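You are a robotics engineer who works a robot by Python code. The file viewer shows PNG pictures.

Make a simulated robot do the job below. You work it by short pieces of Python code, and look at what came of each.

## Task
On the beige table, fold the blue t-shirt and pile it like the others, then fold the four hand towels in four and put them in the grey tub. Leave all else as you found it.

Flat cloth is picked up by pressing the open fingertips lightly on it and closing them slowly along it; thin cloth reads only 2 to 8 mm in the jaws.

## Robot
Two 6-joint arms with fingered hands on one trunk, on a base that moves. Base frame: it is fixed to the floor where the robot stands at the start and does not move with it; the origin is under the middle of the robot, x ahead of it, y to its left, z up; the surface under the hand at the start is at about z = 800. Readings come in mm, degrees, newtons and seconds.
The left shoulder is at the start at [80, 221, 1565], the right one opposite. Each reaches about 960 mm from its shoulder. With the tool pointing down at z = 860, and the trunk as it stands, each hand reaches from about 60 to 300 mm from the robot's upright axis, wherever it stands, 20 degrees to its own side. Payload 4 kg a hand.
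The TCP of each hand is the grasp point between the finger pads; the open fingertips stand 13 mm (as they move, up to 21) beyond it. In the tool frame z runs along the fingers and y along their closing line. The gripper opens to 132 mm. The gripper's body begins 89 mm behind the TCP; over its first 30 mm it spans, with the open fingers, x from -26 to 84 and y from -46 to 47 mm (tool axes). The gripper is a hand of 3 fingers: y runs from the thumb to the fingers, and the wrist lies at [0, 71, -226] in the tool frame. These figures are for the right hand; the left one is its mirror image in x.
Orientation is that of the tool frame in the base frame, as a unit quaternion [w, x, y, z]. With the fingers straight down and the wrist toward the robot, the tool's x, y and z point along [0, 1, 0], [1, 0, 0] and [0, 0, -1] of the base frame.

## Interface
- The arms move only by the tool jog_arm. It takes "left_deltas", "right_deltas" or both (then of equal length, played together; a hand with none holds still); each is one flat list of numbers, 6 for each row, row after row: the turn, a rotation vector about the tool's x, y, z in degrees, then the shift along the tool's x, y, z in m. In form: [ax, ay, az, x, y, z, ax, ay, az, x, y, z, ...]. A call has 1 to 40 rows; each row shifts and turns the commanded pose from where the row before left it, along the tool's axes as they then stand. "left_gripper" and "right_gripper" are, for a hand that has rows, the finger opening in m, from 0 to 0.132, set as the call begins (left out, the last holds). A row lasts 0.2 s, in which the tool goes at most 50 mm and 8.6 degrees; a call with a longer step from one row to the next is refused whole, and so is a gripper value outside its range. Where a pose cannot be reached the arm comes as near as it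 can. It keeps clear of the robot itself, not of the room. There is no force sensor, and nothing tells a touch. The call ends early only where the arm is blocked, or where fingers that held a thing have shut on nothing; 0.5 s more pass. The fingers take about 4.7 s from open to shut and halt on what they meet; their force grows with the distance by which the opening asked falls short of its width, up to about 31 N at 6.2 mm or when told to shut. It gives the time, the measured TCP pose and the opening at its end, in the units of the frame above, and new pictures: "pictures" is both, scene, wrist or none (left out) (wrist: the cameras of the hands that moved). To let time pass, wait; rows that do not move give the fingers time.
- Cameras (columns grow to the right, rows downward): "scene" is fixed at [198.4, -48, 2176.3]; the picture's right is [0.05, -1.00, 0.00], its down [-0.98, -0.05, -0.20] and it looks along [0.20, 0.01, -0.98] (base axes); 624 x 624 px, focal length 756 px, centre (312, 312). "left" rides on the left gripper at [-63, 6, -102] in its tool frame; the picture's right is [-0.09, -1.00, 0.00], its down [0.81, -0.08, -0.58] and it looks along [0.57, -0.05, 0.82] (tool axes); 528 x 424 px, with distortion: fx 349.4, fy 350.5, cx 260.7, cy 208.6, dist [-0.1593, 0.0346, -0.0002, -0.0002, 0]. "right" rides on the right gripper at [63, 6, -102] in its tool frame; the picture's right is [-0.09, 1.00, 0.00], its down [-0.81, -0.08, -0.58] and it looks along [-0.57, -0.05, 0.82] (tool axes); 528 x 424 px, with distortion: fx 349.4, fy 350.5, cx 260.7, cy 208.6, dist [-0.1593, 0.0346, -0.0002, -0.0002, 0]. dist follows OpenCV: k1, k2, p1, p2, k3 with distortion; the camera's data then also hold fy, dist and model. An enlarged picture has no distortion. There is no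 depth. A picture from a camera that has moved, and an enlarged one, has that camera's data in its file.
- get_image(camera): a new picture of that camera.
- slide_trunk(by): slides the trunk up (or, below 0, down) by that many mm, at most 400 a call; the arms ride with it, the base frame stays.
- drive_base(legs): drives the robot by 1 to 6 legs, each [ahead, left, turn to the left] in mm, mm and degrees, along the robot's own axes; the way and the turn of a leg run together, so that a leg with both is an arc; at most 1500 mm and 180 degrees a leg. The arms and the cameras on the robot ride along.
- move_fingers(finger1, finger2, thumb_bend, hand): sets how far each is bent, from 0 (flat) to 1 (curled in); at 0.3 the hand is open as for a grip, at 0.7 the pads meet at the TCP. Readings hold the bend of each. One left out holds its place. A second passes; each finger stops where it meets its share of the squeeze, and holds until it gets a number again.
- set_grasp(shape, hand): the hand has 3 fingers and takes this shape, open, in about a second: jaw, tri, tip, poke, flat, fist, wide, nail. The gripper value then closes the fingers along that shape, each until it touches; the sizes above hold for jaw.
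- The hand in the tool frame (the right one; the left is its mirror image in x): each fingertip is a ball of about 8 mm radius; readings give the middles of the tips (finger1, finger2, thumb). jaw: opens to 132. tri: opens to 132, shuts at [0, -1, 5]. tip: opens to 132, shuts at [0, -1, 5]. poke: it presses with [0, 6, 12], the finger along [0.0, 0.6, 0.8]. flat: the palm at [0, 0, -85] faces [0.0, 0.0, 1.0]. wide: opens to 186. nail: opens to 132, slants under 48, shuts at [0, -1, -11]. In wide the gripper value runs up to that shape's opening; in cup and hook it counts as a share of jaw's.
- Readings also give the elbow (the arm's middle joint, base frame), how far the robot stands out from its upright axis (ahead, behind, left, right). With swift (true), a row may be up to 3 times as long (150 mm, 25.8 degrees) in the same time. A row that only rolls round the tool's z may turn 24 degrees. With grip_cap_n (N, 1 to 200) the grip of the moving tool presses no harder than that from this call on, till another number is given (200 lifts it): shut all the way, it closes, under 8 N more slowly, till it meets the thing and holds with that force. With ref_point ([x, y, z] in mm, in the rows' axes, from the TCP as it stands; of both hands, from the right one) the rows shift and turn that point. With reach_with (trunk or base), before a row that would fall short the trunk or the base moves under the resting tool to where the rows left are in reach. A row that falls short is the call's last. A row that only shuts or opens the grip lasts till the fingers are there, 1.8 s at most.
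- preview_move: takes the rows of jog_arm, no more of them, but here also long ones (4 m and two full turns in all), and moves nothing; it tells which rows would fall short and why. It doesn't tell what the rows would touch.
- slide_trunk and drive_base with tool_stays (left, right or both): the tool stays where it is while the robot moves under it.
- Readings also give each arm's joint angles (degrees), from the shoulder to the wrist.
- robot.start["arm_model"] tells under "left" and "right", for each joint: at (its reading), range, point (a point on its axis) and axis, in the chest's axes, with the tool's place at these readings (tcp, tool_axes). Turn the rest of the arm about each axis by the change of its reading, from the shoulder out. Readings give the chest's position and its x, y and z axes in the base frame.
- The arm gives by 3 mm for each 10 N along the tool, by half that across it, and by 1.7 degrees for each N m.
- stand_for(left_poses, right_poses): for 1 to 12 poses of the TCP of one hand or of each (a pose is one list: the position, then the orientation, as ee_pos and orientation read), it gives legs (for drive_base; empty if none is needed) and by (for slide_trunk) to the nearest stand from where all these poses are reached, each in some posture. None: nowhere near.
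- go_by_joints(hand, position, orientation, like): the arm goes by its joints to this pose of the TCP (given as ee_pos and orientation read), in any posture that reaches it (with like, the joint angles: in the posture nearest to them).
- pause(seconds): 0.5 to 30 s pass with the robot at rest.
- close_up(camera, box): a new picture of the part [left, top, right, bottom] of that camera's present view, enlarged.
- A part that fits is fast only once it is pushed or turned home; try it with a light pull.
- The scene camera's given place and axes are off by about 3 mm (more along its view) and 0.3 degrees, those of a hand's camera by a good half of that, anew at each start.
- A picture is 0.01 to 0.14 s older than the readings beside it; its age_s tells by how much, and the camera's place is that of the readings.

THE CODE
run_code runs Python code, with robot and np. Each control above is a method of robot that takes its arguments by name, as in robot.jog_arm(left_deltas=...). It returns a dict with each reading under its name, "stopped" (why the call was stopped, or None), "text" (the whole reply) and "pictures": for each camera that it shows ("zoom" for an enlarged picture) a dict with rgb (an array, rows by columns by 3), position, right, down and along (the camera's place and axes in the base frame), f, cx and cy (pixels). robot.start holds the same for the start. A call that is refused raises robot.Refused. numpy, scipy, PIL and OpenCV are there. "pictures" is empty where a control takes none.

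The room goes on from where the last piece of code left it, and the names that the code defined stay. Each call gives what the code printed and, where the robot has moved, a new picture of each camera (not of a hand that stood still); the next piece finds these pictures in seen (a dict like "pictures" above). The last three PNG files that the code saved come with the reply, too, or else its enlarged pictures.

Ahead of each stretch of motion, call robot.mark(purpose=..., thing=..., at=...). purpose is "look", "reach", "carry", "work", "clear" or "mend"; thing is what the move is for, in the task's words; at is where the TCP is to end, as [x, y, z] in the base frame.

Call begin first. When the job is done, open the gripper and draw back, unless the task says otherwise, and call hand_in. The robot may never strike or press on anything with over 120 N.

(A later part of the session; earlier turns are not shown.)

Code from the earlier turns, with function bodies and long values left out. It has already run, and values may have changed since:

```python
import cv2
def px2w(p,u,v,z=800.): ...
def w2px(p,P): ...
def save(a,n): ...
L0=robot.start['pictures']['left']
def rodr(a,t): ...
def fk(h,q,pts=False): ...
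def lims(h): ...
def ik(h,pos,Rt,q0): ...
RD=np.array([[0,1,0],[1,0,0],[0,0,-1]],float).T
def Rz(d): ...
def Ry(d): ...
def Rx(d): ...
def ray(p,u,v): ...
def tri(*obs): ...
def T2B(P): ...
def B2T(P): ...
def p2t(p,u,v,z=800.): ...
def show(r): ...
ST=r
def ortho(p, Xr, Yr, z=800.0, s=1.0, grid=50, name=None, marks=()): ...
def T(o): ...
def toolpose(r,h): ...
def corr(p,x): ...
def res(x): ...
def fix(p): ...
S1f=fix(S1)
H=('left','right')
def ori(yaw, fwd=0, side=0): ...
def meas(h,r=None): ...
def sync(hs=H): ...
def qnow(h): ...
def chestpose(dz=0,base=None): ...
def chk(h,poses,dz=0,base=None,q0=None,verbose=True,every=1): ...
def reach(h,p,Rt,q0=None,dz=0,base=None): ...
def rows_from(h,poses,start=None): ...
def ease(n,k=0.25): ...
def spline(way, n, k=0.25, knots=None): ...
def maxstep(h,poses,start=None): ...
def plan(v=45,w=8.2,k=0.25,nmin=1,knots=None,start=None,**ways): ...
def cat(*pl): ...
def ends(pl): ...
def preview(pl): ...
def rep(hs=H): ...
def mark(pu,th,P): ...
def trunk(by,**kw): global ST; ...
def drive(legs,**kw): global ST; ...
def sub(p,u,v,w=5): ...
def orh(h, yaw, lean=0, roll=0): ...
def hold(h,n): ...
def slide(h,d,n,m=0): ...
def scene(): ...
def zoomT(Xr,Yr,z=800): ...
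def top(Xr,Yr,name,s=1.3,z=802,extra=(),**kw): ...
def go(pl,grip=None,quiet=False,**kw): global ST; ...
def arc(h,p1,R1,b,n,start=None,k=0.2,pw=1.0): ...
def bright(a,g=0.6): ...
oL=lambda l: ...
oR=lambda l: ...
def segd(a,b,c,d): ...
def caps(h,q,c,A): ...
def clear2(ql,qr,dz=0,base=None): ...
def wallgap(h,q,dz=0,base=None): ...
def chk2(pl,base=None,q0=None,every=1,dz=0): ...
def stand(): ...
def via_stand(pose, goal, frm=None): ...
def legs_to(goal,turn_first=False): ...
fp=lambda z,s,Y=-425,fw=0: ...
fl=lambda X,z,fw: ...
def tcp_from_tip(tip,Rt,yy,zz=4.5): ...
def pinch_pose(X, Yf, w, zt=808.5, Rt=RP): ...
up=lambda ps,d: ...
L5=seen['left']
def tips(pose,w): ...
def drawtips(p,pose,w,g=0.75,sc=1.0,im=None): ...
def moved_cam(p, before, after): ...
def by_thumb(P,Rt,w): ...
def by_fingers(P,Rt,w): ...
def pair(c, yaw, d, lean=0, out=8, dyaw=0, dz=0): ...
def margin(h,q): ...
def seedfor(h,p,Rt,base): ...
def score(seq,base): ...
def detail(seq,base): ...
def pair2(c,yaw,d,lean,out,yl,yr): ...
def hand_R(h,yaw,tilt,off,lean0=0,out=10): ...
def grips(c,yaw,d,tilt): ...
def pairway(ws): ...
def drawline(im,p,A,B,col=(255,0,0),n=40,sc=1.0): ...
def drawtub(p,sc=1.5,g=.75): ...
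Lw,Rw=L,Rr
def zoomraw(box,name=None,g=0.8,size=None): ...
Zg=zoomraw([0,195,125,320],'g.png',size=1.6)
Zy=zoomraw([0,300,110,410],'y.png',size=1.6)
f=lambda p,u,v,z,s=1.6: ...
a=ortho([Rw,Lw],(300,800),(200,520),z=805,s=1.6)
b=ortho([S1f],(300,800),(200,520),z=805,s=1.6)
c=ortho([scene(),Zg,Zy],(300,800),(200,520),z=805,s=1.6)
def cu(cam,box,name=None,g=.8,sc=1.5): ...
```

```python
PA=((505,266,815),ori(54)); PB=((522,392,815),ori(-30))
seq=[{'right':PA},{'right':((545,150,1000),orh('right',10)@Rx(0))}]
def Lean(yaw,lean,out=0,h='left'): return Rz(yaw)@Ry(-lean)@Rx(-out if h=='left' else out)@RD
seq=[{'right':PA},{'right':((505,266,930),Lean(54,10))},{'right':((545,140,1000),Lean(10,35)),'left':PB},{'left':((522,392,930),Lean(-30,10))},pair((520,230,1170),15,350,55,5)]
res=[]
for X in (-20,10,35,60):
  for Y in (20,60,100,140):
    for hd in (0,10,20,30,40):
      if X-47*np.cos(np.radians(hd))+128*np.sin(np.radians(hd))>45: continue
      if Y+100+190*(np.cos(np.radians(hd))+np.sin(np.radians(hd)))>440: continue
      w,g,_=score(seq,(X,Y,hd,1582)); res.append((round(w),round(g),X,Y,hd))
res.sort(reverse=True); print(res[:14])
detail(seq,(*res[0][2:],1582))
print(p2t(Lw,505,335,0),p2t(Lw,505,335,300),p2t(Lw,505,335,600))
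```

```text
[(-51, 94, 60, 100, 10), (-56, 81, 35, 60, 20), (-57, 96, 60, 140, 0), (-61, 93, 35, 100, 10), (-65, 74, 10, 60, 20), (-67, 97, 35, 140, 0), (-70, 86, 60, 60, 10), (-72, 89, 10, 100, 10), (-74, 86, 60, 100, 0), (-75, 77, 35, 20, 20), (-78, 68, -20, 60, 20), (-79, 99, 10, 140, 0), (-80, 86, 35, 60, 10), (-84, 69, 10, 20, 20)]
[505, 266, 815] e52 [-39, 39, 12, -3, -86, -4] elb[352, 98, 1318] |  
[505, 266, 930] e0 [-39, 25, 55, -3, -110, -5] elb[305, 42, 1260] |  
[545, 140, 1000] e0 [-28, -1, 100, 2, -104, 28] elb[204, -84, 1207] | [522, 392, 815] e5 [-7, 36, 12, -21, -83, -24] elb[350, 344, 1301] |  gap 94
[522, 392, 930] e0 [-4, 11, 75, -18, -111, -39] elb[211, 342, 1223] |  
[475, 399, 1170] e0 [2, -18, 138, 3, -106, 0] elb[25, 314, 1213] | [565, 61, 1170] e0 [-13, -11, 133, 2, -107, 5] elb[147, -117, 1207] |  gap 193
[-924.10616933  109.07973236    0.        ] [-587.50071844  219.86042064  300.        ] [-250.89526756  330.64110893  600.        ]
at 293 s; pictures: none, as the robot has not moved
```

```python
seq=[{'right':PA},{'right':((505,266,900),Lean(54,10))},{'right':((545,140,1000),Lean(10,40)),'left':PB},{'left':((522,392,900),Lean(-30,15))}]
res=[]
for cz in (1470,1500,1530):
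 for X in (-40,-10,20,50):
  for Y in (20,60,100,140):
    for hd in (0,10,20,30,40,50):
      if X-47*np.cos(np.radians(hd))+128*np.sin(np.radians(hd))>45: continue
      if Y+100+190*(np.cos(np.radians(hd))+np.sin(np.radians(hd)))>440: continue
      w,g,_=score(seq,(X,Y,hd,cz)); res.append((round(w),round(g),X,Y,hd,cz))
res.sort(reverse=True); print(res[:20])
detail(seq,res[0][2:])
```

```text
[(-16, 99, 50, 140, 0, 1500), (-17, 86, 20, 60, 20, 1500), (-19, 90, 50, 100, 10, 1500), (-23, 91, -10, 100, 10, 1470), (-23, 74, 20, 20, 20, 1470), (-24, 90, 20, 100, 10, 1500), (-25, 91, 50, 100, 0, 1470), (-25, 86, -10, 60, 20, 1470), (-26, 90, 50, 100, 10, 1530), (-26, 81, 50, 60, 10, 1470), (-28, 81, 20, 60, 10, 1470), (-29, 101, 20, 140, 0, 1470), (-30, 98, 20, 140, 0, 1500), (-30, 86, -10, 60, 20, 1500), (-30, 80, 50, 60, 10, 1500), (-31, 99, -10, 140, 0, 1470), (-31, 91, 20, 100, 10, 1470), (-32, 97, 50, 140, 0, 1530), (-32, 86, -40, 60, 20, 1470), (-33, 87, 20, 60, 20, 1530)]
[505, 266, 815] e17 [-44, 46, 12, -6, -95, -8] elb[340, 123, 1266] |  
[505, 266, 900] e12 [-43, 27, 59, -6, -115, -12] elb[279, 60, 1185] |  
[545, 140, 1000] e0 [-32, 2, 109, 0, -112, 22] elb[175, -53, 1127] | [522, 392, 815] e0 [0, 14, 65, -20, -113, -32] elb[256, 359, 1146] |  gap 99
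[522, 392, 900] e12 [4, 2, 94, -15, -115, -39] elb[182, 364, 1127] |
at 293 s; pictures: none, as the robot has not moved
```

```python
seq=[{'right':((505,266,820),Lean(54,12))},{'right':((505,266,900),Lean(54,25))},{'right':((545,140,1000),Lean(10,48)),'left':PB},{'left':((522,392,900),Lean(-30,25))}]
res=[]
for cz in (1500,1525,1550):
 for X in (-10,20,40,60):
  for Y in (40,70,100,130):
    for hd in (0,10,20,30,40):
      if X-47*np.cos(np.radians(hd))+128*np.sin(np.radians(hd))>45: continue
      if Y+100+190*(np.cos(np.radians(hd))+np.sin(np.radians(hd)))>440: continue
      w,g,_=score(seq,(X,Y,hd,cz)); res.append((round(w),round(g),X,Y,hd,cz))
res.sort(reverse=True); print(res[:20])
detail(seq,res[0][2:])
print(lims('right'))
```

```text
[(13, 94, 60, 100, 10, 1550), (11, 83, 60, 70, 10, 1525), (10, 93, 40, 100, 10, 1525), (9, 92, 60, 100, 10, 1525), (8, 83, 40, 70, 10, 1500), (8, 74, 60, 40, 10, 1500), (7, 95, 20, 100, 10, 1525), (7, 92, 20, 100, 10, 1500), (7, 82, 60, 70, 10, 1500), (6, 96, 60, 130, 0, 1525), (6, 92, 40, 100, 10, 1500), (6, 82, 40, 40, 20, 1500), (5, 96, -10, 100, 10, 1500), (5, 91, 60, 100, 10, 1500), (5, 88, 40, 70, 20, 1500), (4, 96, 20, 130, 0, 1500), (4, 84, 20, 70, 10, 1500), (3, 96, 40, 130, 0, 1500), (3, 87, 60, 100, 0, 1500), (1, 97, 60, 130, 0, 1500)]
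[505, 266, 820] e0 [-39, 34, 25, -2, -87, -5] elb[336, 77, 1262] |  
[505, 266, 900] e0 [-38, 14, 72, -1, -101, -6] elb[260, -11, 1195] |  
[545, 140, 1000] e0 [-32, -7, 108, -4, -95, 31] elb[171, -110, 1173] | [522, 392, 815] e0 [-7, 25, 37, -21, -98, -29] elb[296, 341, 1229] |  gap 94
[522, 392, 900] e0 [1, 3, 85, -10, -100, -42] elb[160, 342, 1179] |  
[[-107.  107.]
 [ -66.  124.]
 [   2.  147.]
 [-164.  164.]
 [-115.  115.]
 [-172.  172.]]
at 293 s; pictures: none, as the robot has not moved
```

```python
ims=[]
for k in ['L0','L1','R1','L2','R2','L5','L6','V1','V2']:
    p=globals()[k]; im=cv2.resize(bright(p['rgb'],.7),(528,424)).copy()
    if p['rgb'].shape[:2]==(424,528):
        for (x,y) in [(64,468),(64,-913)]:
            drawline(im,p,(x,y,0),(x,y,800),(255,0,0))
    cv2.putText(im,k+' '+str(B2T(p['position']).round().astype(int).tolist()),(5,20),0,.6,(255,255,0),2); ims.append(im)
save(np.vstack([np.hstack(ims[i:i+3]) for i in (0,3,6)]),'old.png')
```

```text
at 293 s; pictures: old.png
```

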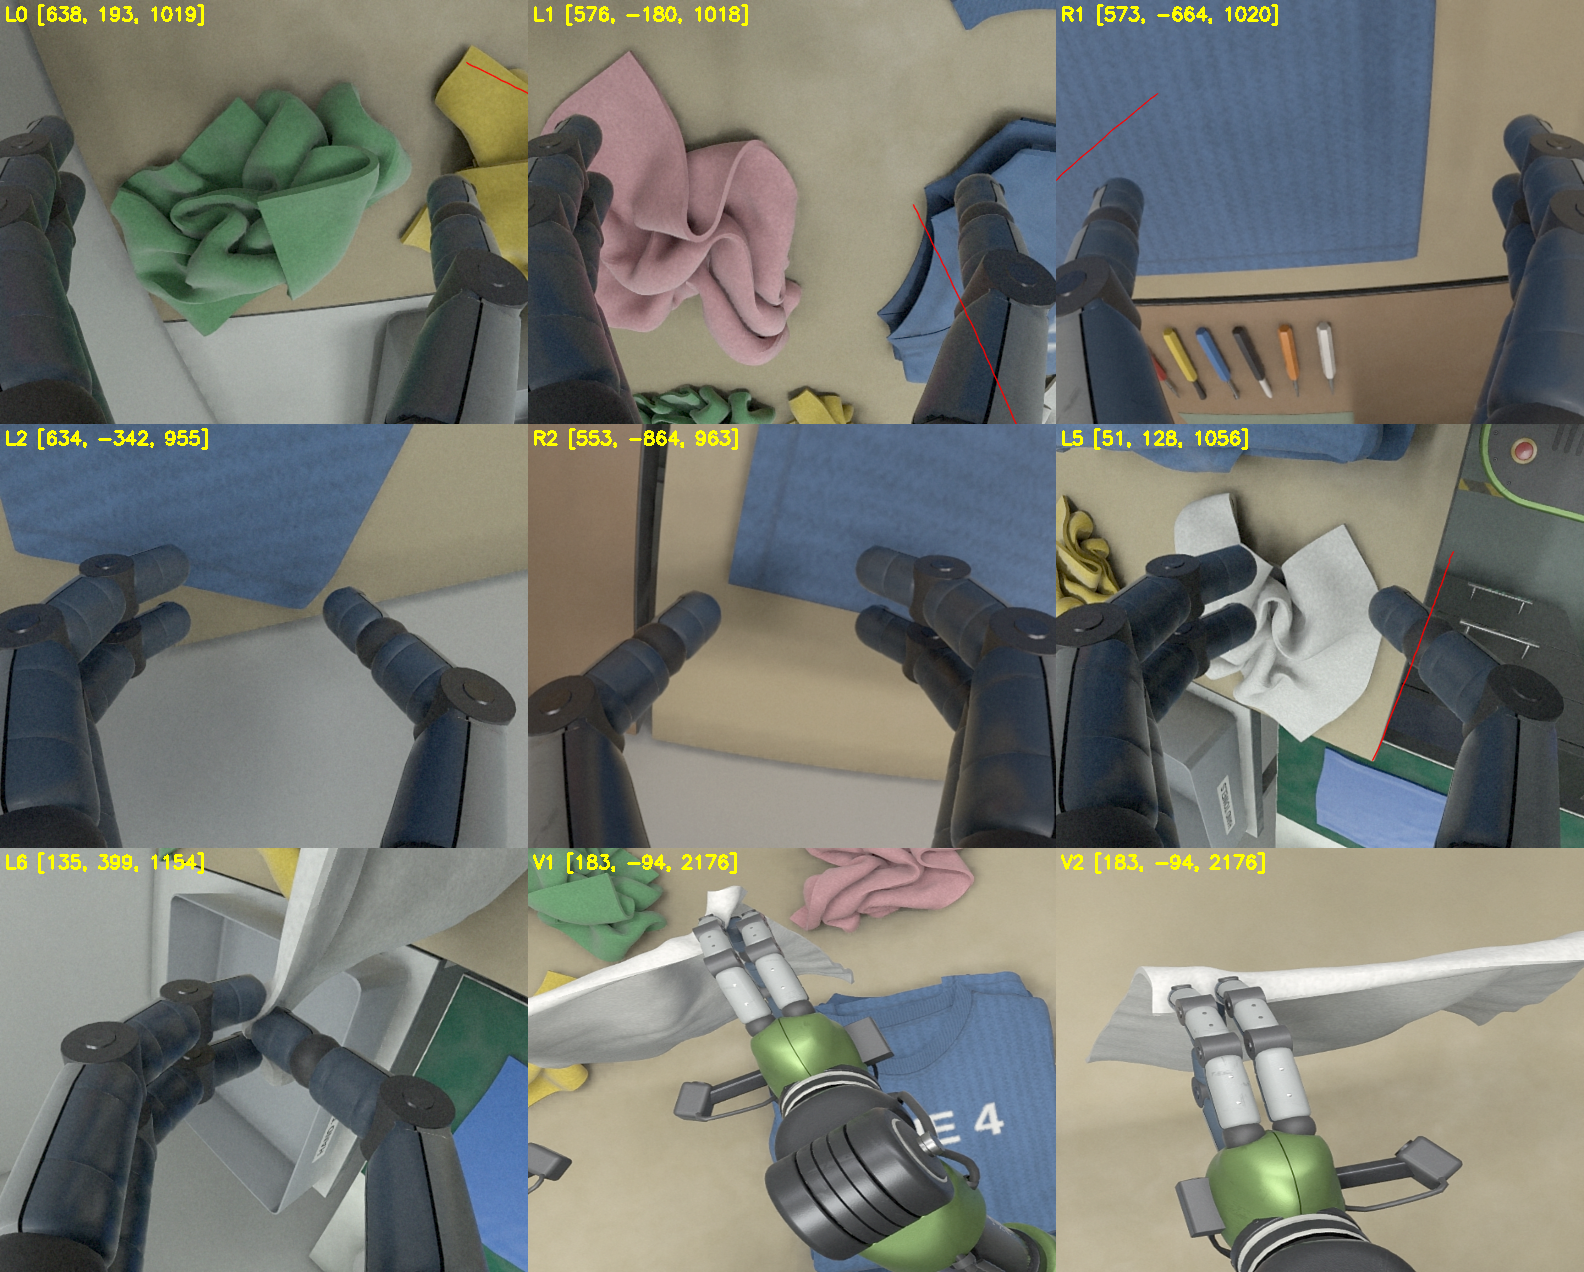

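```python
im=cv2.resize(bright(L0['rgb'],.75)[20:280,380:528],None,fx=4,fy=4,interpolation=cv2.INTER_CUBIC); 
im2=cv2.resize(bright(L5['rgb'],.75)[50:220,0:90],None,fx=6.12,fy=6.12,interpolation=cv2.INTER_CUBIC)
save(np.hstack([im,im2[:1040]]),'a.png')
print(T(tri((L0,471,46.5),(Zy,870/1.6,212/1.6))),T(tri((L0,436,95),(Zy,740/1.6,137/1.6))),T(tri((L0,402,240),(Zy,107/1.6,187/1.6))))
```

```text
(array([515.7, 240.5, 804.4]), [0.5, 0.5]) (array([536.3, 266.6, 805.6]), [2.9, 2.9]) (array([549.2, 390.6, 804.4]), [1.0, 1.0])
at 293 s; pictures: a.png
```

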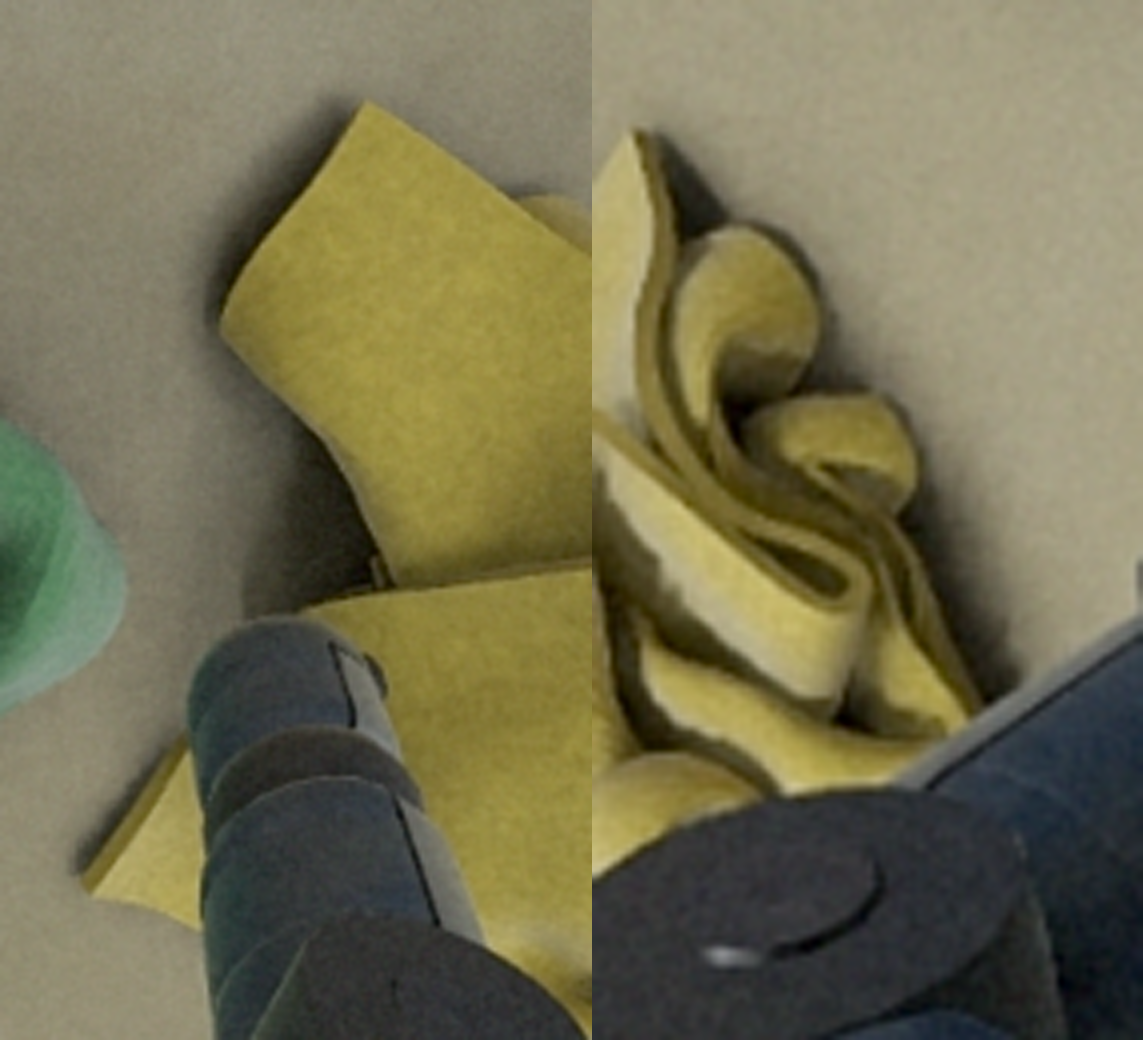

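```python
GY=(62,55,10,1505)
detail(seq,GY)
hov={'right':(np.array([470,225,1020.]),Lean(50,32)),'left':(np.array([430,420,1080.]),Lean(10,42))}
s=stand()
for b in [tuple(s),(-30,80,50,1582),(-15,60,40,1582),(25,60,25,1582),(62,55,10,1582)]:
    print(np.round(b)); detail([hov],b)
```

```text
[505, 266, 820] e0 [-42, 36, 31, -1, -95, -2] elb[333, 48, 1225] |  
[505, 266, 900] e0 [-42, 18, 73, -1, -107, -2] elb[274, -29, 1162] |  
[545, 140, 1000] e0 [-37, -1, 110, -5, -102, 36] elb[199, -128, 1130] | [522, 392, 815] e0 [-2, 20, 54, -25, -106, -39] elb[267, 310, 1168] |  gap 78
[522, 392, 900] e0 [7, 4, 92, -11, -106, -49] elb[166, 306, 1135] |  
[ -48.  100.   61. 1582.]
[470, 225, 1020] e0 [36, -16, 119, -4, -110, -26] elb[122, 34, 1212] | [430, 420, 1080] e0 [-48, 28, 73, 0, -99, -3] elb[-1, 324, 1268] |  gap 83
[ -30   80   50 1582]
[470, 225, 1020] e0 [13, -12, 115, -2, -111, -14] elb[158, -26, 1207] | [430, 420, 1080] e0 [-36, 19, 87, 0, -104, -4] elb[4, 321, 1240] |  gap 83
[ -15   60   40 1582]
[470, 225, 1020] e0 [-4, -6, 109, -1, -112, -6] elb[188, -59, 1205] | [430, 420, 1080] e0 [-24, 11, 97, 0, -107, -6] elb[10, 310, 1222] |  gap 83
[  25   60   25 1582]
[470, 225, 1020] e0 [-25, -1, 104, 0, -111, 0] elb[212, -82, 1207] | [430, 420, 1080] e0 [-7, -4, 115, 0, -109, -8] elb[18, 298, 1206] |  gap 83
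[  62   55   10 1582]
[470, 225, 1020] e0 [-42, 5, 97, 0, -110, 3] elb[223, -92, 1213] | [430, 420, 1080] e0 [17, -17, 127, 1, -108, -17] elb[35, 252, 1213] |  gap 83
at 293 s; pictures: none, as the robot has not moved
```

```python
hov={'right':(np.array([478,232,1015.]),Lean(50,35)),'left':(np.array([430,420,1080.]),Lean(5,46))}
pl=plan(**{h:[hov[h]] for h in H}); chk2(pl,every=3); r=preview(pl)
if 'every row is in reach' in r['text']:
    mark('reach','yellow hand towel',(505,262,820))
    go(pl,grip={'left':34,'right':30})
    s=stand(); l1=legs_to((-15,60,40))
    th=np.radians(-30); v=Rz(-40+15)@np.array([77,-5,0.])*(th/2)/np.sin(th/2)
    drive(l1+[[float(v[0]),float(v[1]),-30.]],tool_stays='both'); print(ST['text'][-200:]); print(stand())
```

```text
0 [331, 574, 1057] e0 [-33, 36, 59, 14, -108, 41] wall385 | [480, 561, 1048] e6 [8, 34, 59, 5, -115, -28] wall179 gap 21
1 [342, 558, 1060] e0 [-35, 34, 63, 13, -108, 36] wall385 | [480, 527, 1044] e17 [10, 27, 69, 4, -115, -26] wall188 gap 18
2 [354, 539, 1063] e0 [-37, 32, 66, 11, -108, 31] wall386 | [480, 487, 1040] e22 [12, 18, 81, 4, -115, -25] wall204 gap 17
3 [366, 520, 1065] e0 [-39, 30, 69, 9, -107, 24] wall388 | [480, 446, 1036] e22 [15, 11, 90, 3, -115, -23] wall219 gap 20
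4 [378, 501, 1068] e0 [-41, 29, 72, 7, -106, 18] wall377 | [479, 406, 1032] e17 [18, 5, 98, 2, -115, -23] wall232 gap 25
5 [390, 483, 1071] e0 [-42, 27, 73, 5, -104, 12] wall365 | [479, 365, 1028] e8 [21, 0, 104, 0, -115, -22] wall243 gap 33
6 [402, 464, 1074] e0 [-44, 26, 75, 4, -101, 6] wall353 | [479, 325, 1024] e0 [25, -5, 110, -1, -114, -23] wall253 gap 44
9 [430, 420, 1080] e0 [-47, 25, 76, 1, -95, -9] wall325 | [478, 232, 1015] e0 [38, -17, 118, -2, -106, -27] wall277 gap 88
10 rows: right hand would fall short: row 1, 2, 3, 4, 5, 6, 7, 8, 9 (row 1: joint 5 at its end (1 is at the shoulder); short by 17.0 mm and 2.0 degrees; another posture of the arm reaches the last pose; with reach_with the robot looks for a place from which the rows are in reach)
left fingertips at the last pose, as now bent (base frame): [[342.0, 503.0, 1094.0], [334.0, 526.0, 1094.0], [305.0, 504.0, 1059.0]]
right fingertips at the last pose, as now bent (base frame): [[413.0, 370.0, 1031.0], [434.0, 359.0, 1031.0], [399.0, 314.0, 994.0]]
at 293 s; pictures: scene
```

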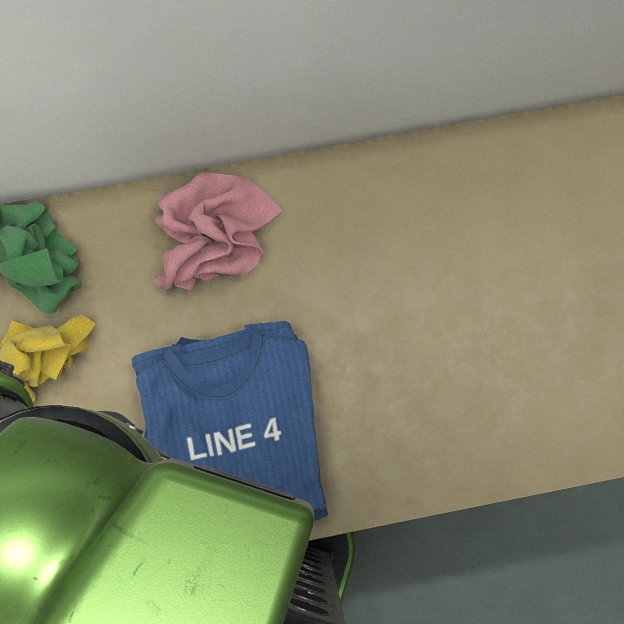

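```python
pl=plan(right=[(np.array([488,500,1030.]),Lean(72,33,4,'right')),hov['right']],left=[hov['left']]); chk2(pl,every=3); r=preview(pl)
if 'every row is in reach' in r['text']:
    mark('reach','yellow hand towel',(505,262,820))
    go(pl,grip={'left':34,'right':30})
    s=stand(); l1=legs_to((-15,60,40))
    th=np.radians(-30); v=Rz(-40+15)@np.array([77,-5,0.])*(th/2)/np.sin(th/2)
    drive(l1+[[float(v[0]),float(v[1]),-30.]],tool_stays='both'); print(ST['text'][-200:]); print(stand())
```

```text
0 [482, 568, 1046] e0 [8, 33, 60, 4, -115, -28] wall183 | [331, 576, 1057] e0 [-33, 36, 59, 14, -108, 42] wall385 gap 18
3 [488, 480, 1028] e0 [12, 12, 90, 0, -109, -23] wall235 | [361, 527, 1064] e0 [-38, 31, 68, 9, -107, 27] wall387 gap 15
6 [487, 370, 1019] e0 [20, -2, 105, -1, -109, -21] wall255 | [394, 476, 1072] e0 [-43, 27, 74, 4, -103, 10] wall361 gap 34
9 [480, 252, 1015] e0 [35, -15, 116, -2, -106, -25] wall275 | [425, 427, 1079] e0 [-47, 25, 76, 1, -96, -6] wall330 gap 78
10 [478, 232, 1015] e0 [38, -17, 118, -2, -106, -27] wall277 | [430, 420, 1080] e0 [-47, 25, 76, 1, -95, -9] wall325 gap 88
11 rows: every row is in reach
left fingertips at the last pose, as now bent (base frame): [[342.0, 503.0, 1094.0], [334.0, 526.0, 1094.0], [305.0, 504.0, 1059.0]]
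right fingertips at the last pose, as now bent (base frame): [[413.0, 369.0, 1031.0], [434.0, 359.0, 1031.0], [399.0, 314.0, 994.0]]
t=295.9 right at [ 478.1  232.  1016.7] d [ 0.1 -0.   1.7] ang 0.2 w 28.9 q [  38  -17  118   -2 -106  -27] tipz [1017.5, 1017.5, 991.8] cz 1582.2
t=295.9 left at [ 429.3  419.6 1079.3] d [-0.7 -0.4 -0.7] ang 0.3 w 33.5 q [-48  25  76   1 -95  -9] tipz [1085.9, 1085.9, 1049.4] cz 1582.2
t 304.2 stopped None
left [ 429.3  420.3 1079.7] w 33.5 q [18.8, -19.7, 0.0, 128.1, 2.4, -102.9, -23.4]
right [ 477.8  232.2 1016.7] w 28.9 q [-41.8, 4.4, 0.0, 97.2, -0.1, -106.8, 2.0]
base [65.2 62.2] 23.4 chest z 1582.2
, y, heading: [48.8, 75.7, 23.4]
stands out: [480.0, 290.0, 350.0, 320.0]
chest position: [45.6, 73.8, 1582.2]
chest axes: [[0.9166, 0.3998, -0.0014], [-0.3998, 0.9166, -0.0007], [0.001, 0.0012, 1.0]]
[  65.17773529   62.15941459    9.85       1582.2       ]
at 304 s; pictures: scene, right, left
```

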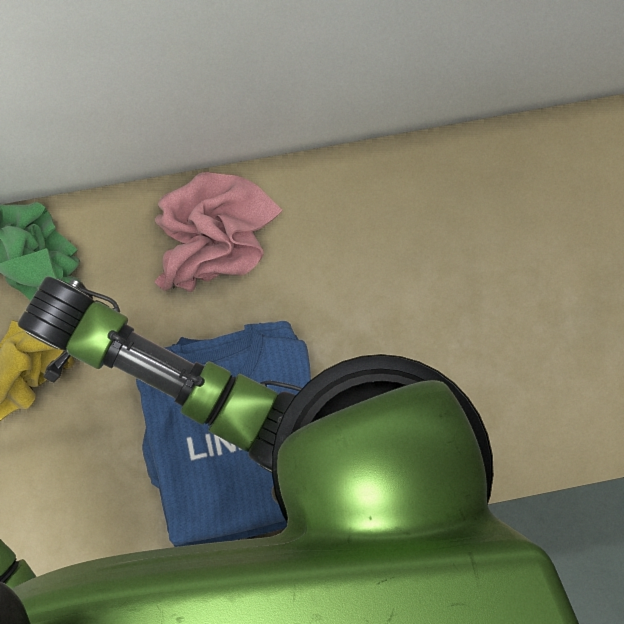

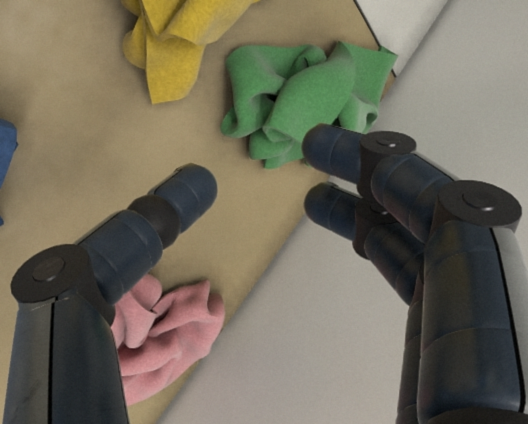

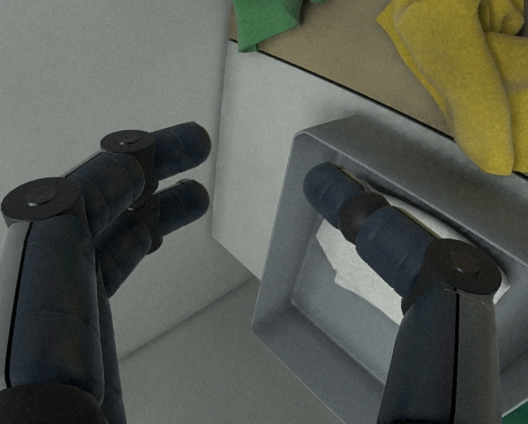

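```python
Rg=robot.get_image(camera='right')['pictures']['right']
Zgr=cu('right',[210,20,410,180],None)
trunk(-75)
Rr=robot.get_image(camera='right')['pictures']['right']; L=robot.get_image(camera='left')['pictures']['left']
ZA=cu('right',[90,0,290,190],'a.png',sc=2)
save(cv2.resize(bright(Zgr['rgb'],.8),None,fx=2,fy=2,interpolation=cv2.INTER_CUBIC),'g.png')
```

```text
None
t=305.7 left at [ 428.8  420.3 1005.6] d [0. 0. 0.] ang 0.0 w 33.5 q [  19  -20  128    2 -103  -24] tipz [1012.3, 1012.1, 975.6] cz 1507.3
t=305.7 right at [477.4 232.  942.4] d [0. 0. 0.] ang 0.0 w 28.9 q [ -42    4   97    0 -107    2] tipz [943.1, 943.2, 917.6] cz 1507.3
at 306 s; pictures: scene, right, left, a.png, g.png
```

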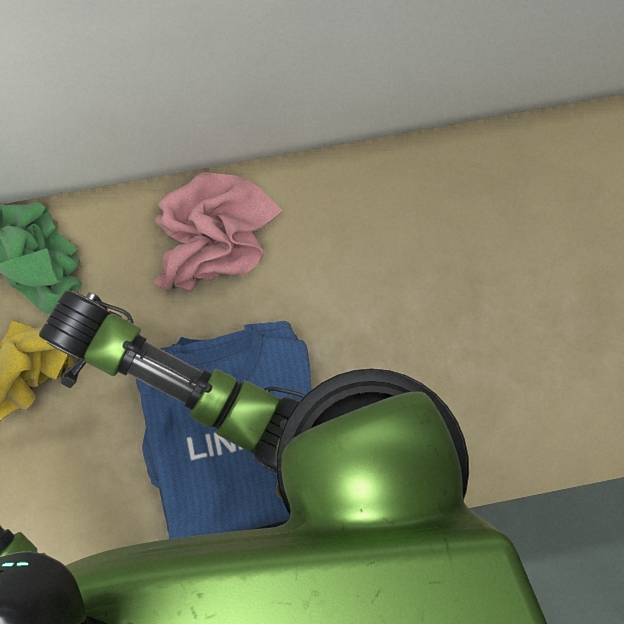

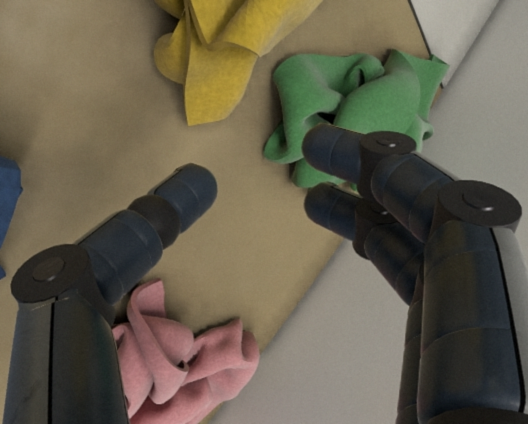

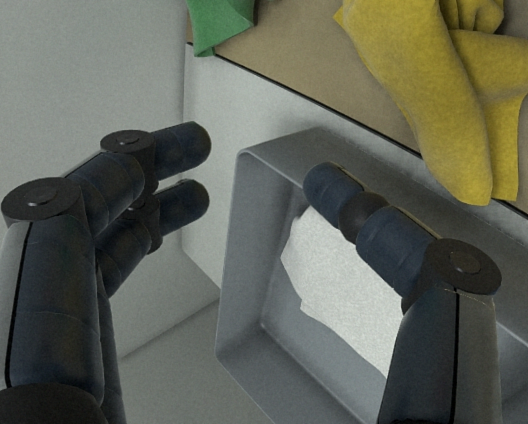

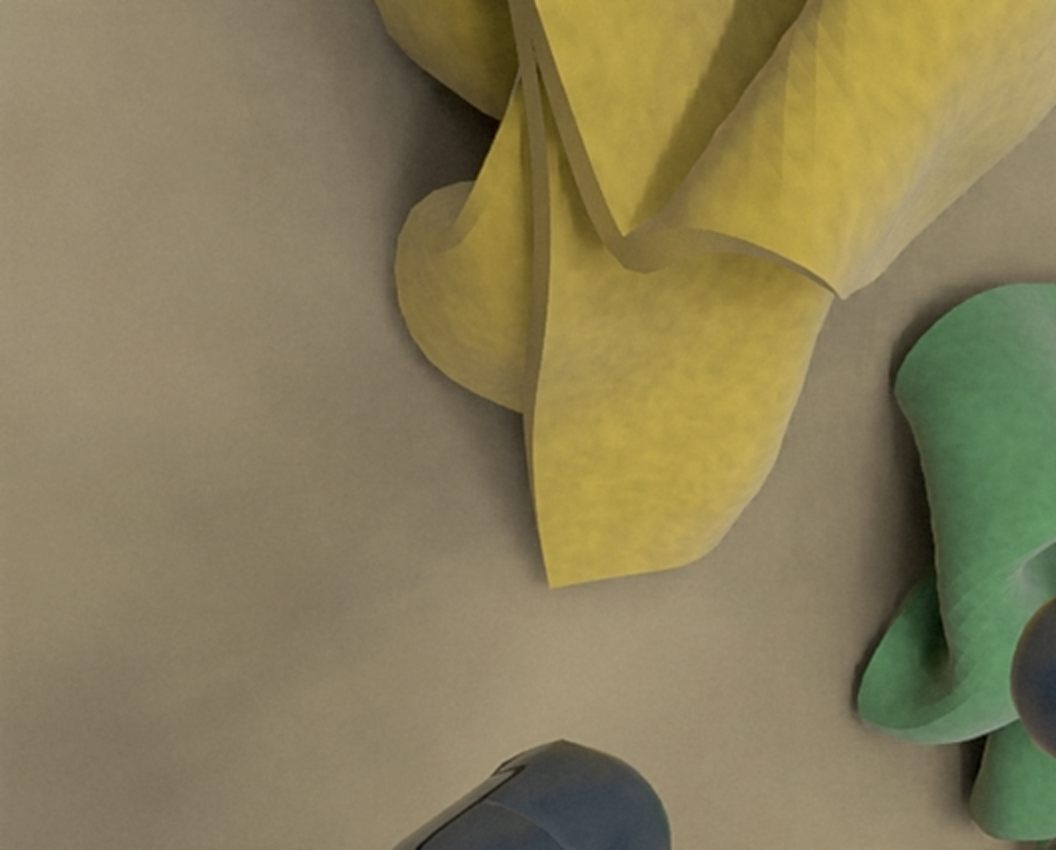

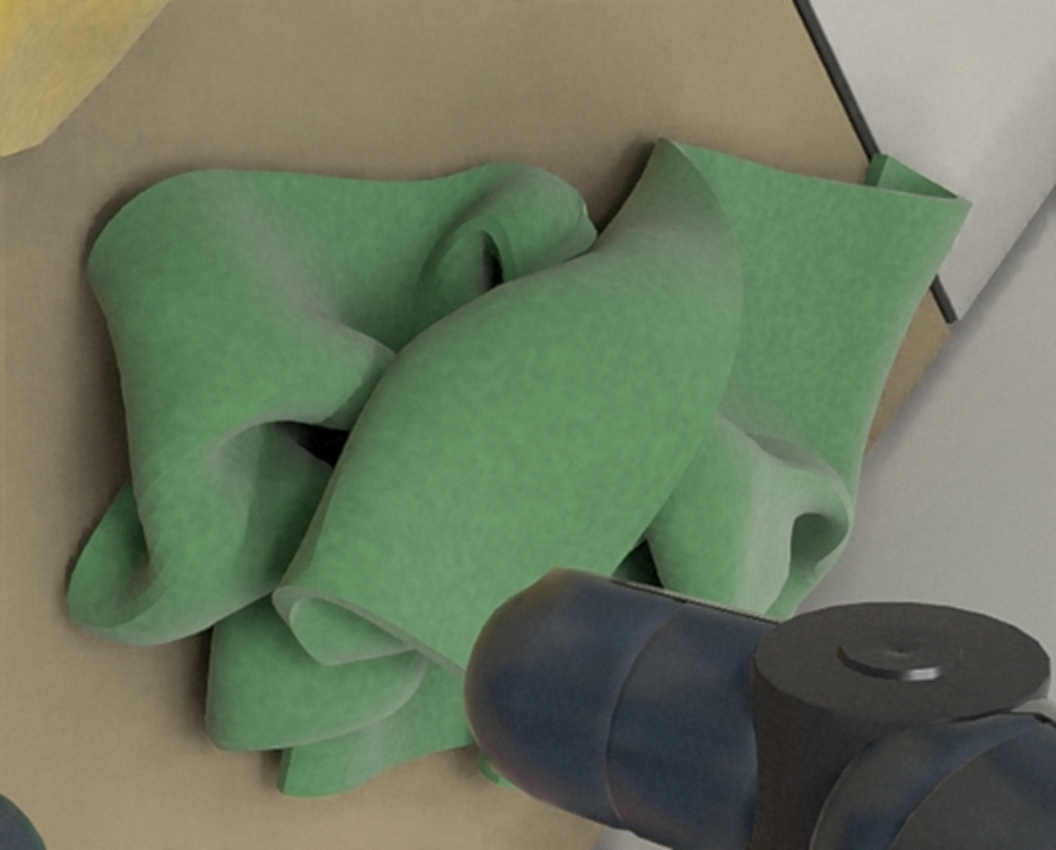

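```python
def curve3(pa,pts,pb,poly,zr=(795,900)):
    poly=np.array(poly,float); dense=np.vstack([np.linspace(poly[i],poly[i+1],40) for i in range(len(poly)-1)]); out=[]
    for u,v in pts:
        zs=np.arange(*zr,0.5); P=np.array([px2w(pa,u,v,z) for z in zs]); uv=w2px(pb,P)
        d=np.linalg.norm(uv[:,None]-dense[None],axis=2).min(1); i=d.argmin(); out.append(B2T(P[i])); print(np.round(out[-1],1),'res %.1f'%d[i])
    return np.array(out)
E=curve3(ZA,np.array([(549,588),(541,540),(536,500),(534,450),(537,400),(543,350),(548,280),(546,160)])/2,L0,[(471.3,45),(490,57.5),(508,69.5),(527.5,82.5),(560,104)])
print()
S_=curve3(ZA,np.array([(549,588),(600,580),(650,572),(690,563)])/2,L0,[(471.3,45),(457.5,67),(445,82),(437,93),(435,100)])
print()
for z in (810,820,830): print([p2t(ZA,u/2,v/2,z).round() for u,v in [(715,548),(760,492),(800,390),(830,300)]],[p2t(Zy,u/1.6,v/1.6,z).round() for u,v in [(730,136),(680,150),(600,205),(510,260)]])
print(T(tri((ZA,840/2,297/2),(Zy,470/1.6,235/1.6))),T(tri((ZA,640/2,270/2),(Zy,648/1.6,410/1.6))))
```

```text
[516.1 238.  805. ] res 3.2
[509.7 243.8 805.5] res 0.3
[503.  248.3 809.5] res 0.2
[495.  253.8 816. ] res 0.2
[487.6 259.  823.5] res 0.3
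[480.5 263.8 832. ] res 0.2
[472.6 270.  839.5] res 1.8
[465.9 282.4 834.5] res 17.6

[516.1 238.  805. ] res 3.2
[521.1 244.2 809. ] res 0.2
[526.8 250.4 811.5] res 0.4
[531.9 256.  812.5] res 0.1

[array([536., 261., 810.]), array([537., 274., 810.]), array([532., 292., 810.]), array([527., 307., 810.])] [array([535., 264., 810.]), array([534., 275., 810.]), array([526., 292., 810.]), array([518., 311., 810.])]
[array([530., 260., 820.]), array([531., 272., 820.]), array([526., 289., 820.]), array([521., 304., 820.])] [array([533., 262., 820.]), array([532., 272., 820.]), array([523., 289., 820.]), array([516., 308., 820.])]
[array([523., 258., 830.]), array([524., 270., 830.]), array([520., 287., 830.]), array([515., 300., 830.])] [array([530., 259., 830.]), array([529., 269., 830.]), array([521., 286., 830.]), array([513., 305., 830.])]
(array([522.6, 310.4, 819.9]), [5.0, 5.0]) (array([470.3, 272.6, 865.5]), [0.3, 0.3])
at 306 s; pictures: none, as the robot has not moved
```

```python
A0=np.array([516,239,0.]); eA=np.array([-.81,.586,0]); sA=np.array([.586,.81,0])
PA=by_thumb(A0+19*eA-13*sA+[0,0,809.7],Lean(54,12),33); print(PA[0],np.round(tips(PA,33)))
save(drawtips(ZA,PA,33,sc=1.5),'a.png')
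pl=plan(v=30,right=[(PA[0]+[-2,-3,35],Lean(54,15)),PA]); pl['right']+= [PA]; chk2(pl,every=2); r=preview(pl)
if 'every row is in reach' in r['text']:
    r=go(pl,grip={'right':33},pictures='wrist')
    cu('right',[130,60,400,280],'b.png')
```

```text
[507.16415902 259.11030345 818.91433852] [[512. 286. 819.]
 [532. 272. 819.]
 [493. 240. 810.]]
0 [484, 237, 931] e0 [-41, 8, 92, 0, -108, 1] wall270 gap 87
2 [500, 250, 887] e0 [-41, 18, 72, -1, -108, -2] wall227 gap 85
4 [507, 258, 836] e0 [-41, 30, 44, -1, -101, -3] wall199 gap 88
6 [507, 259, 819] e0 [-41, 35, 33, -2, -95, -3] wall195 gap 81
7 rows: every row is in reach
right fingertips at the last pose, as now bent (base frame): [[431.0, 396.0, 818.0], [454.0, 387.0, 818.0], [425.0, 349.0, 809.0]]
t=307.8 right at [507.9 259.7 819.6] d [0.7 0.6 0.7] ang 0.3 w 32.8 q [-41  34  35  -1 -97  -3] tipz [811.5, 811.0, 802.5] cz 1507.4
at 308 s; pictures: scene, right, a.png, b.png
```

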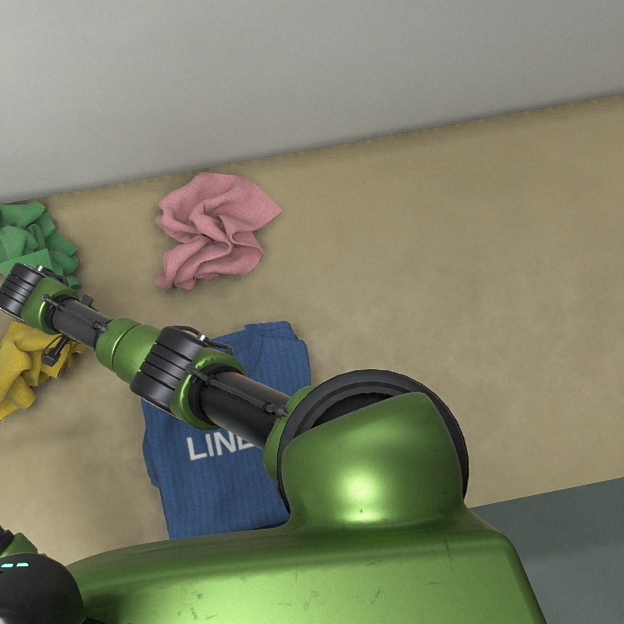

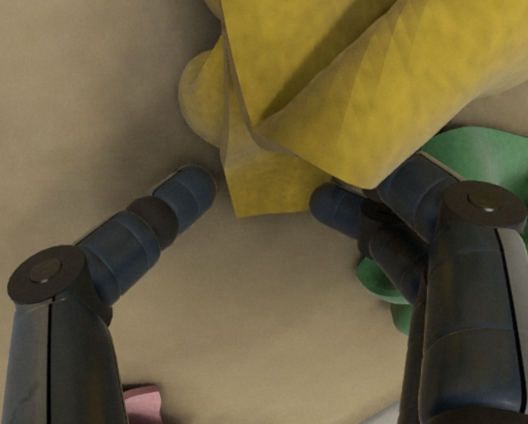

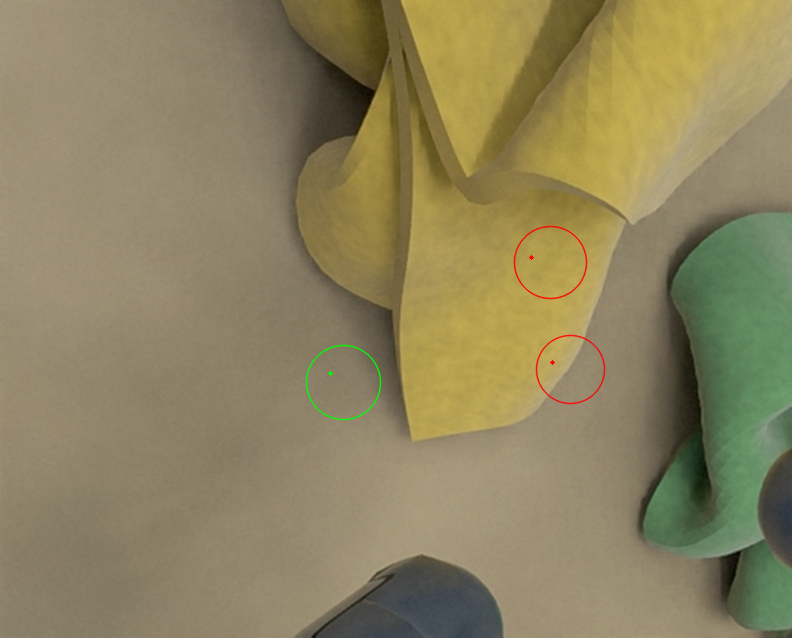

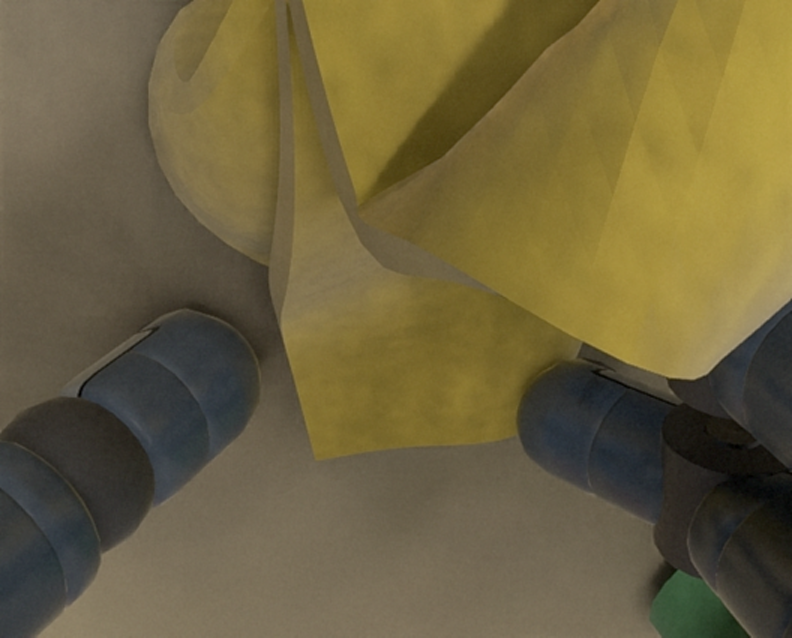

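```python
r=go({'right':slide('right',[-1,-1.5,-1],3,5)},grip={'right':0},pictures='wrist'); print(ST['right_bend'],ST['right_fingertips'])
cu('right',[130,60,400,280],'b.png')
```

```text
t=310.9 right at [506.5 258.2 817.3] d [ 0.3  0.6 -0.6] ang 0.3 w 0.8 q [-41  33  36  -1 -97  -3] tipz [808.6, 805.3, 804.5] cz 1507.3
[0.71, 0.72, 0.73] [[11.7, 6.2, 2.1], [-12.1, 2.7, 4.6], [0.1, -8.6, 3.1]]
at 311 s; pictures: scene, right, b.png
```

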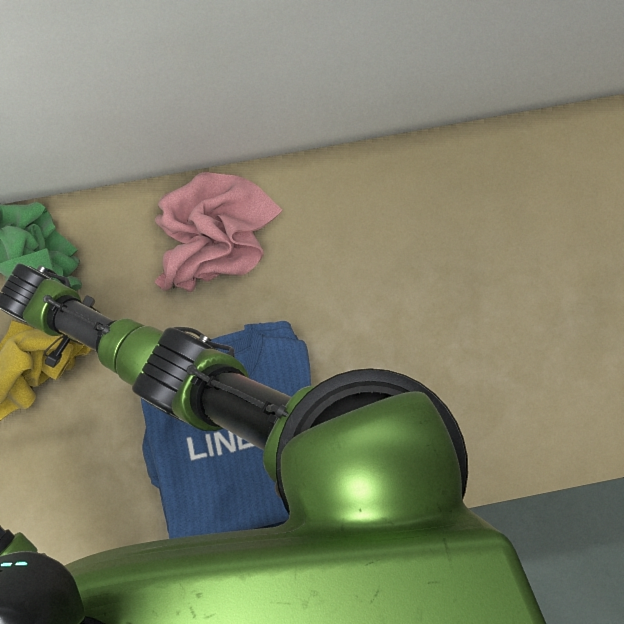

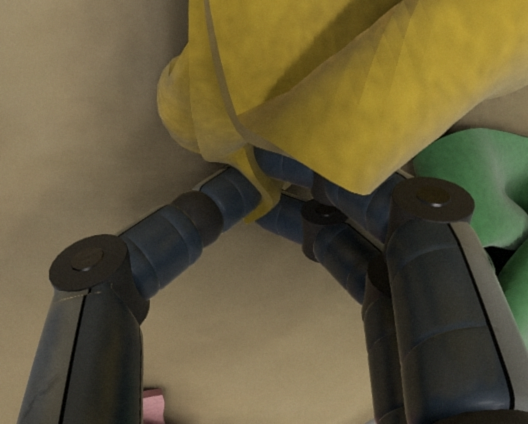

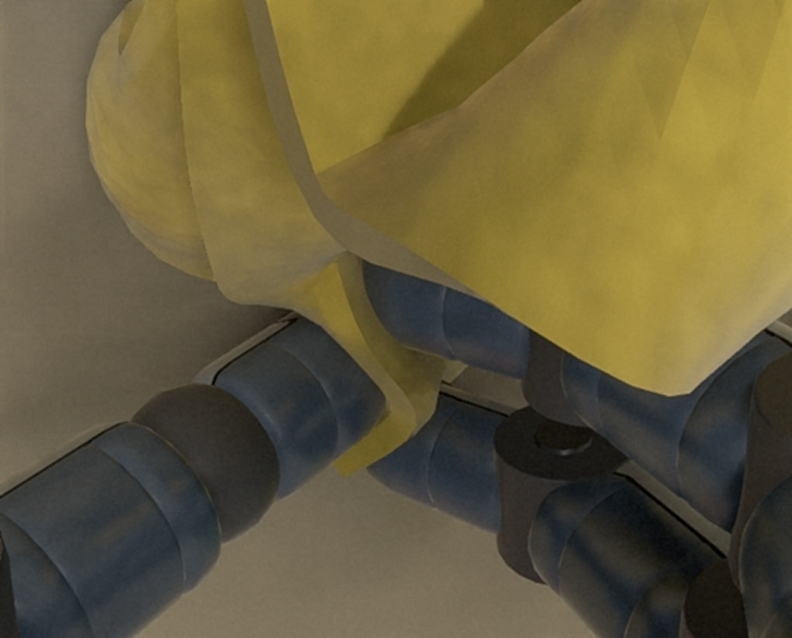

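```python
pl=plan(v=32,right=[(np.array([520,232,865.]),Lean(48,20)),(np.array([520,110,975.]),Lean(15,42))],left=[(np.array([495,410,950.]),Lean(-25,32))])
chk2(pl,every=2); r=preview(pl)
if 'every row is in reach' in r['text']:
    mark('work','yellow hand towel',(520,110,975))
    r=go(pl,pictures='wrist'); print(ST['right_bend'])
    L=r['pictures']['left']; zz=zoomT((330,700),(50,440)); save(bright(zz['rgb'],.8),'z.png')
```

```text
0 [512, 250, 833] e0 [-40, 28, 47, -1, -100, -3] wall196 | [433, 420, 1002] e0 [18, -18, 126, 2, -104, -25] wall322 gap 90
2 [520, 218, 884] e0 [-37, 15, 75, 0, -107, 3] wall213 | [449, 417, 989] e0 [17, -14, 122, 0, -106, -31] wall306 gap 112
4 [520, 181, 926] e0 [-35, 7, 93, 1, -109, 13] wall235 | [466, 415, 974] e0 [16, -9, 116, -2, -108, -38] wall289 gap 120
6 [520, 140, 960] e0 [-34, -1, 105, 0, -108, 21] wall235 | [483, 412, 960] e0 [14, -4, 110, -5, -109, -45] wall272 gap 147
8 [520, 110, 975] e0 [-32, -6, 112, -1, -104, 27] wall235 | [495, 410, 950] e0 [13, -1, 105, -6, -109, -50] wall260 gap 174
9 rows: every row is in reach
left fingertips at the last pose, as now bent (base frame): [[407.0, 496.0, 958.0], [412.0, 520.0, 958.0], [367.0, 517.0, 932.0]]
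right fingertips at the last pose, as now bent (base frame): [[480.0, 241.0, 976.0], [491.0, 220.0, 972.0], [477.0, 226.0, 966.0]]
t=314.1 right at [520.7 108.5 973.3] d [ 0.7 -1.5 -1.7] ang 0.2 w 1.2 q [ -32   -6  113   -1 -104   27] tipz [967.9, 964.7, 959.6] cz 1507.2
t=314.1 left at [494.7 409.7 949.3] d [-0.3 -0.3 -0.7] ang 0.1 w 33.5 q [  13   -2  106   -6 -110  -50] tipz [950.6, 950.4, 923.8] cz 1507.2
[0.71, 0.72, 0.74]
at 314 s; pictures: scene, right, left, z.png
```

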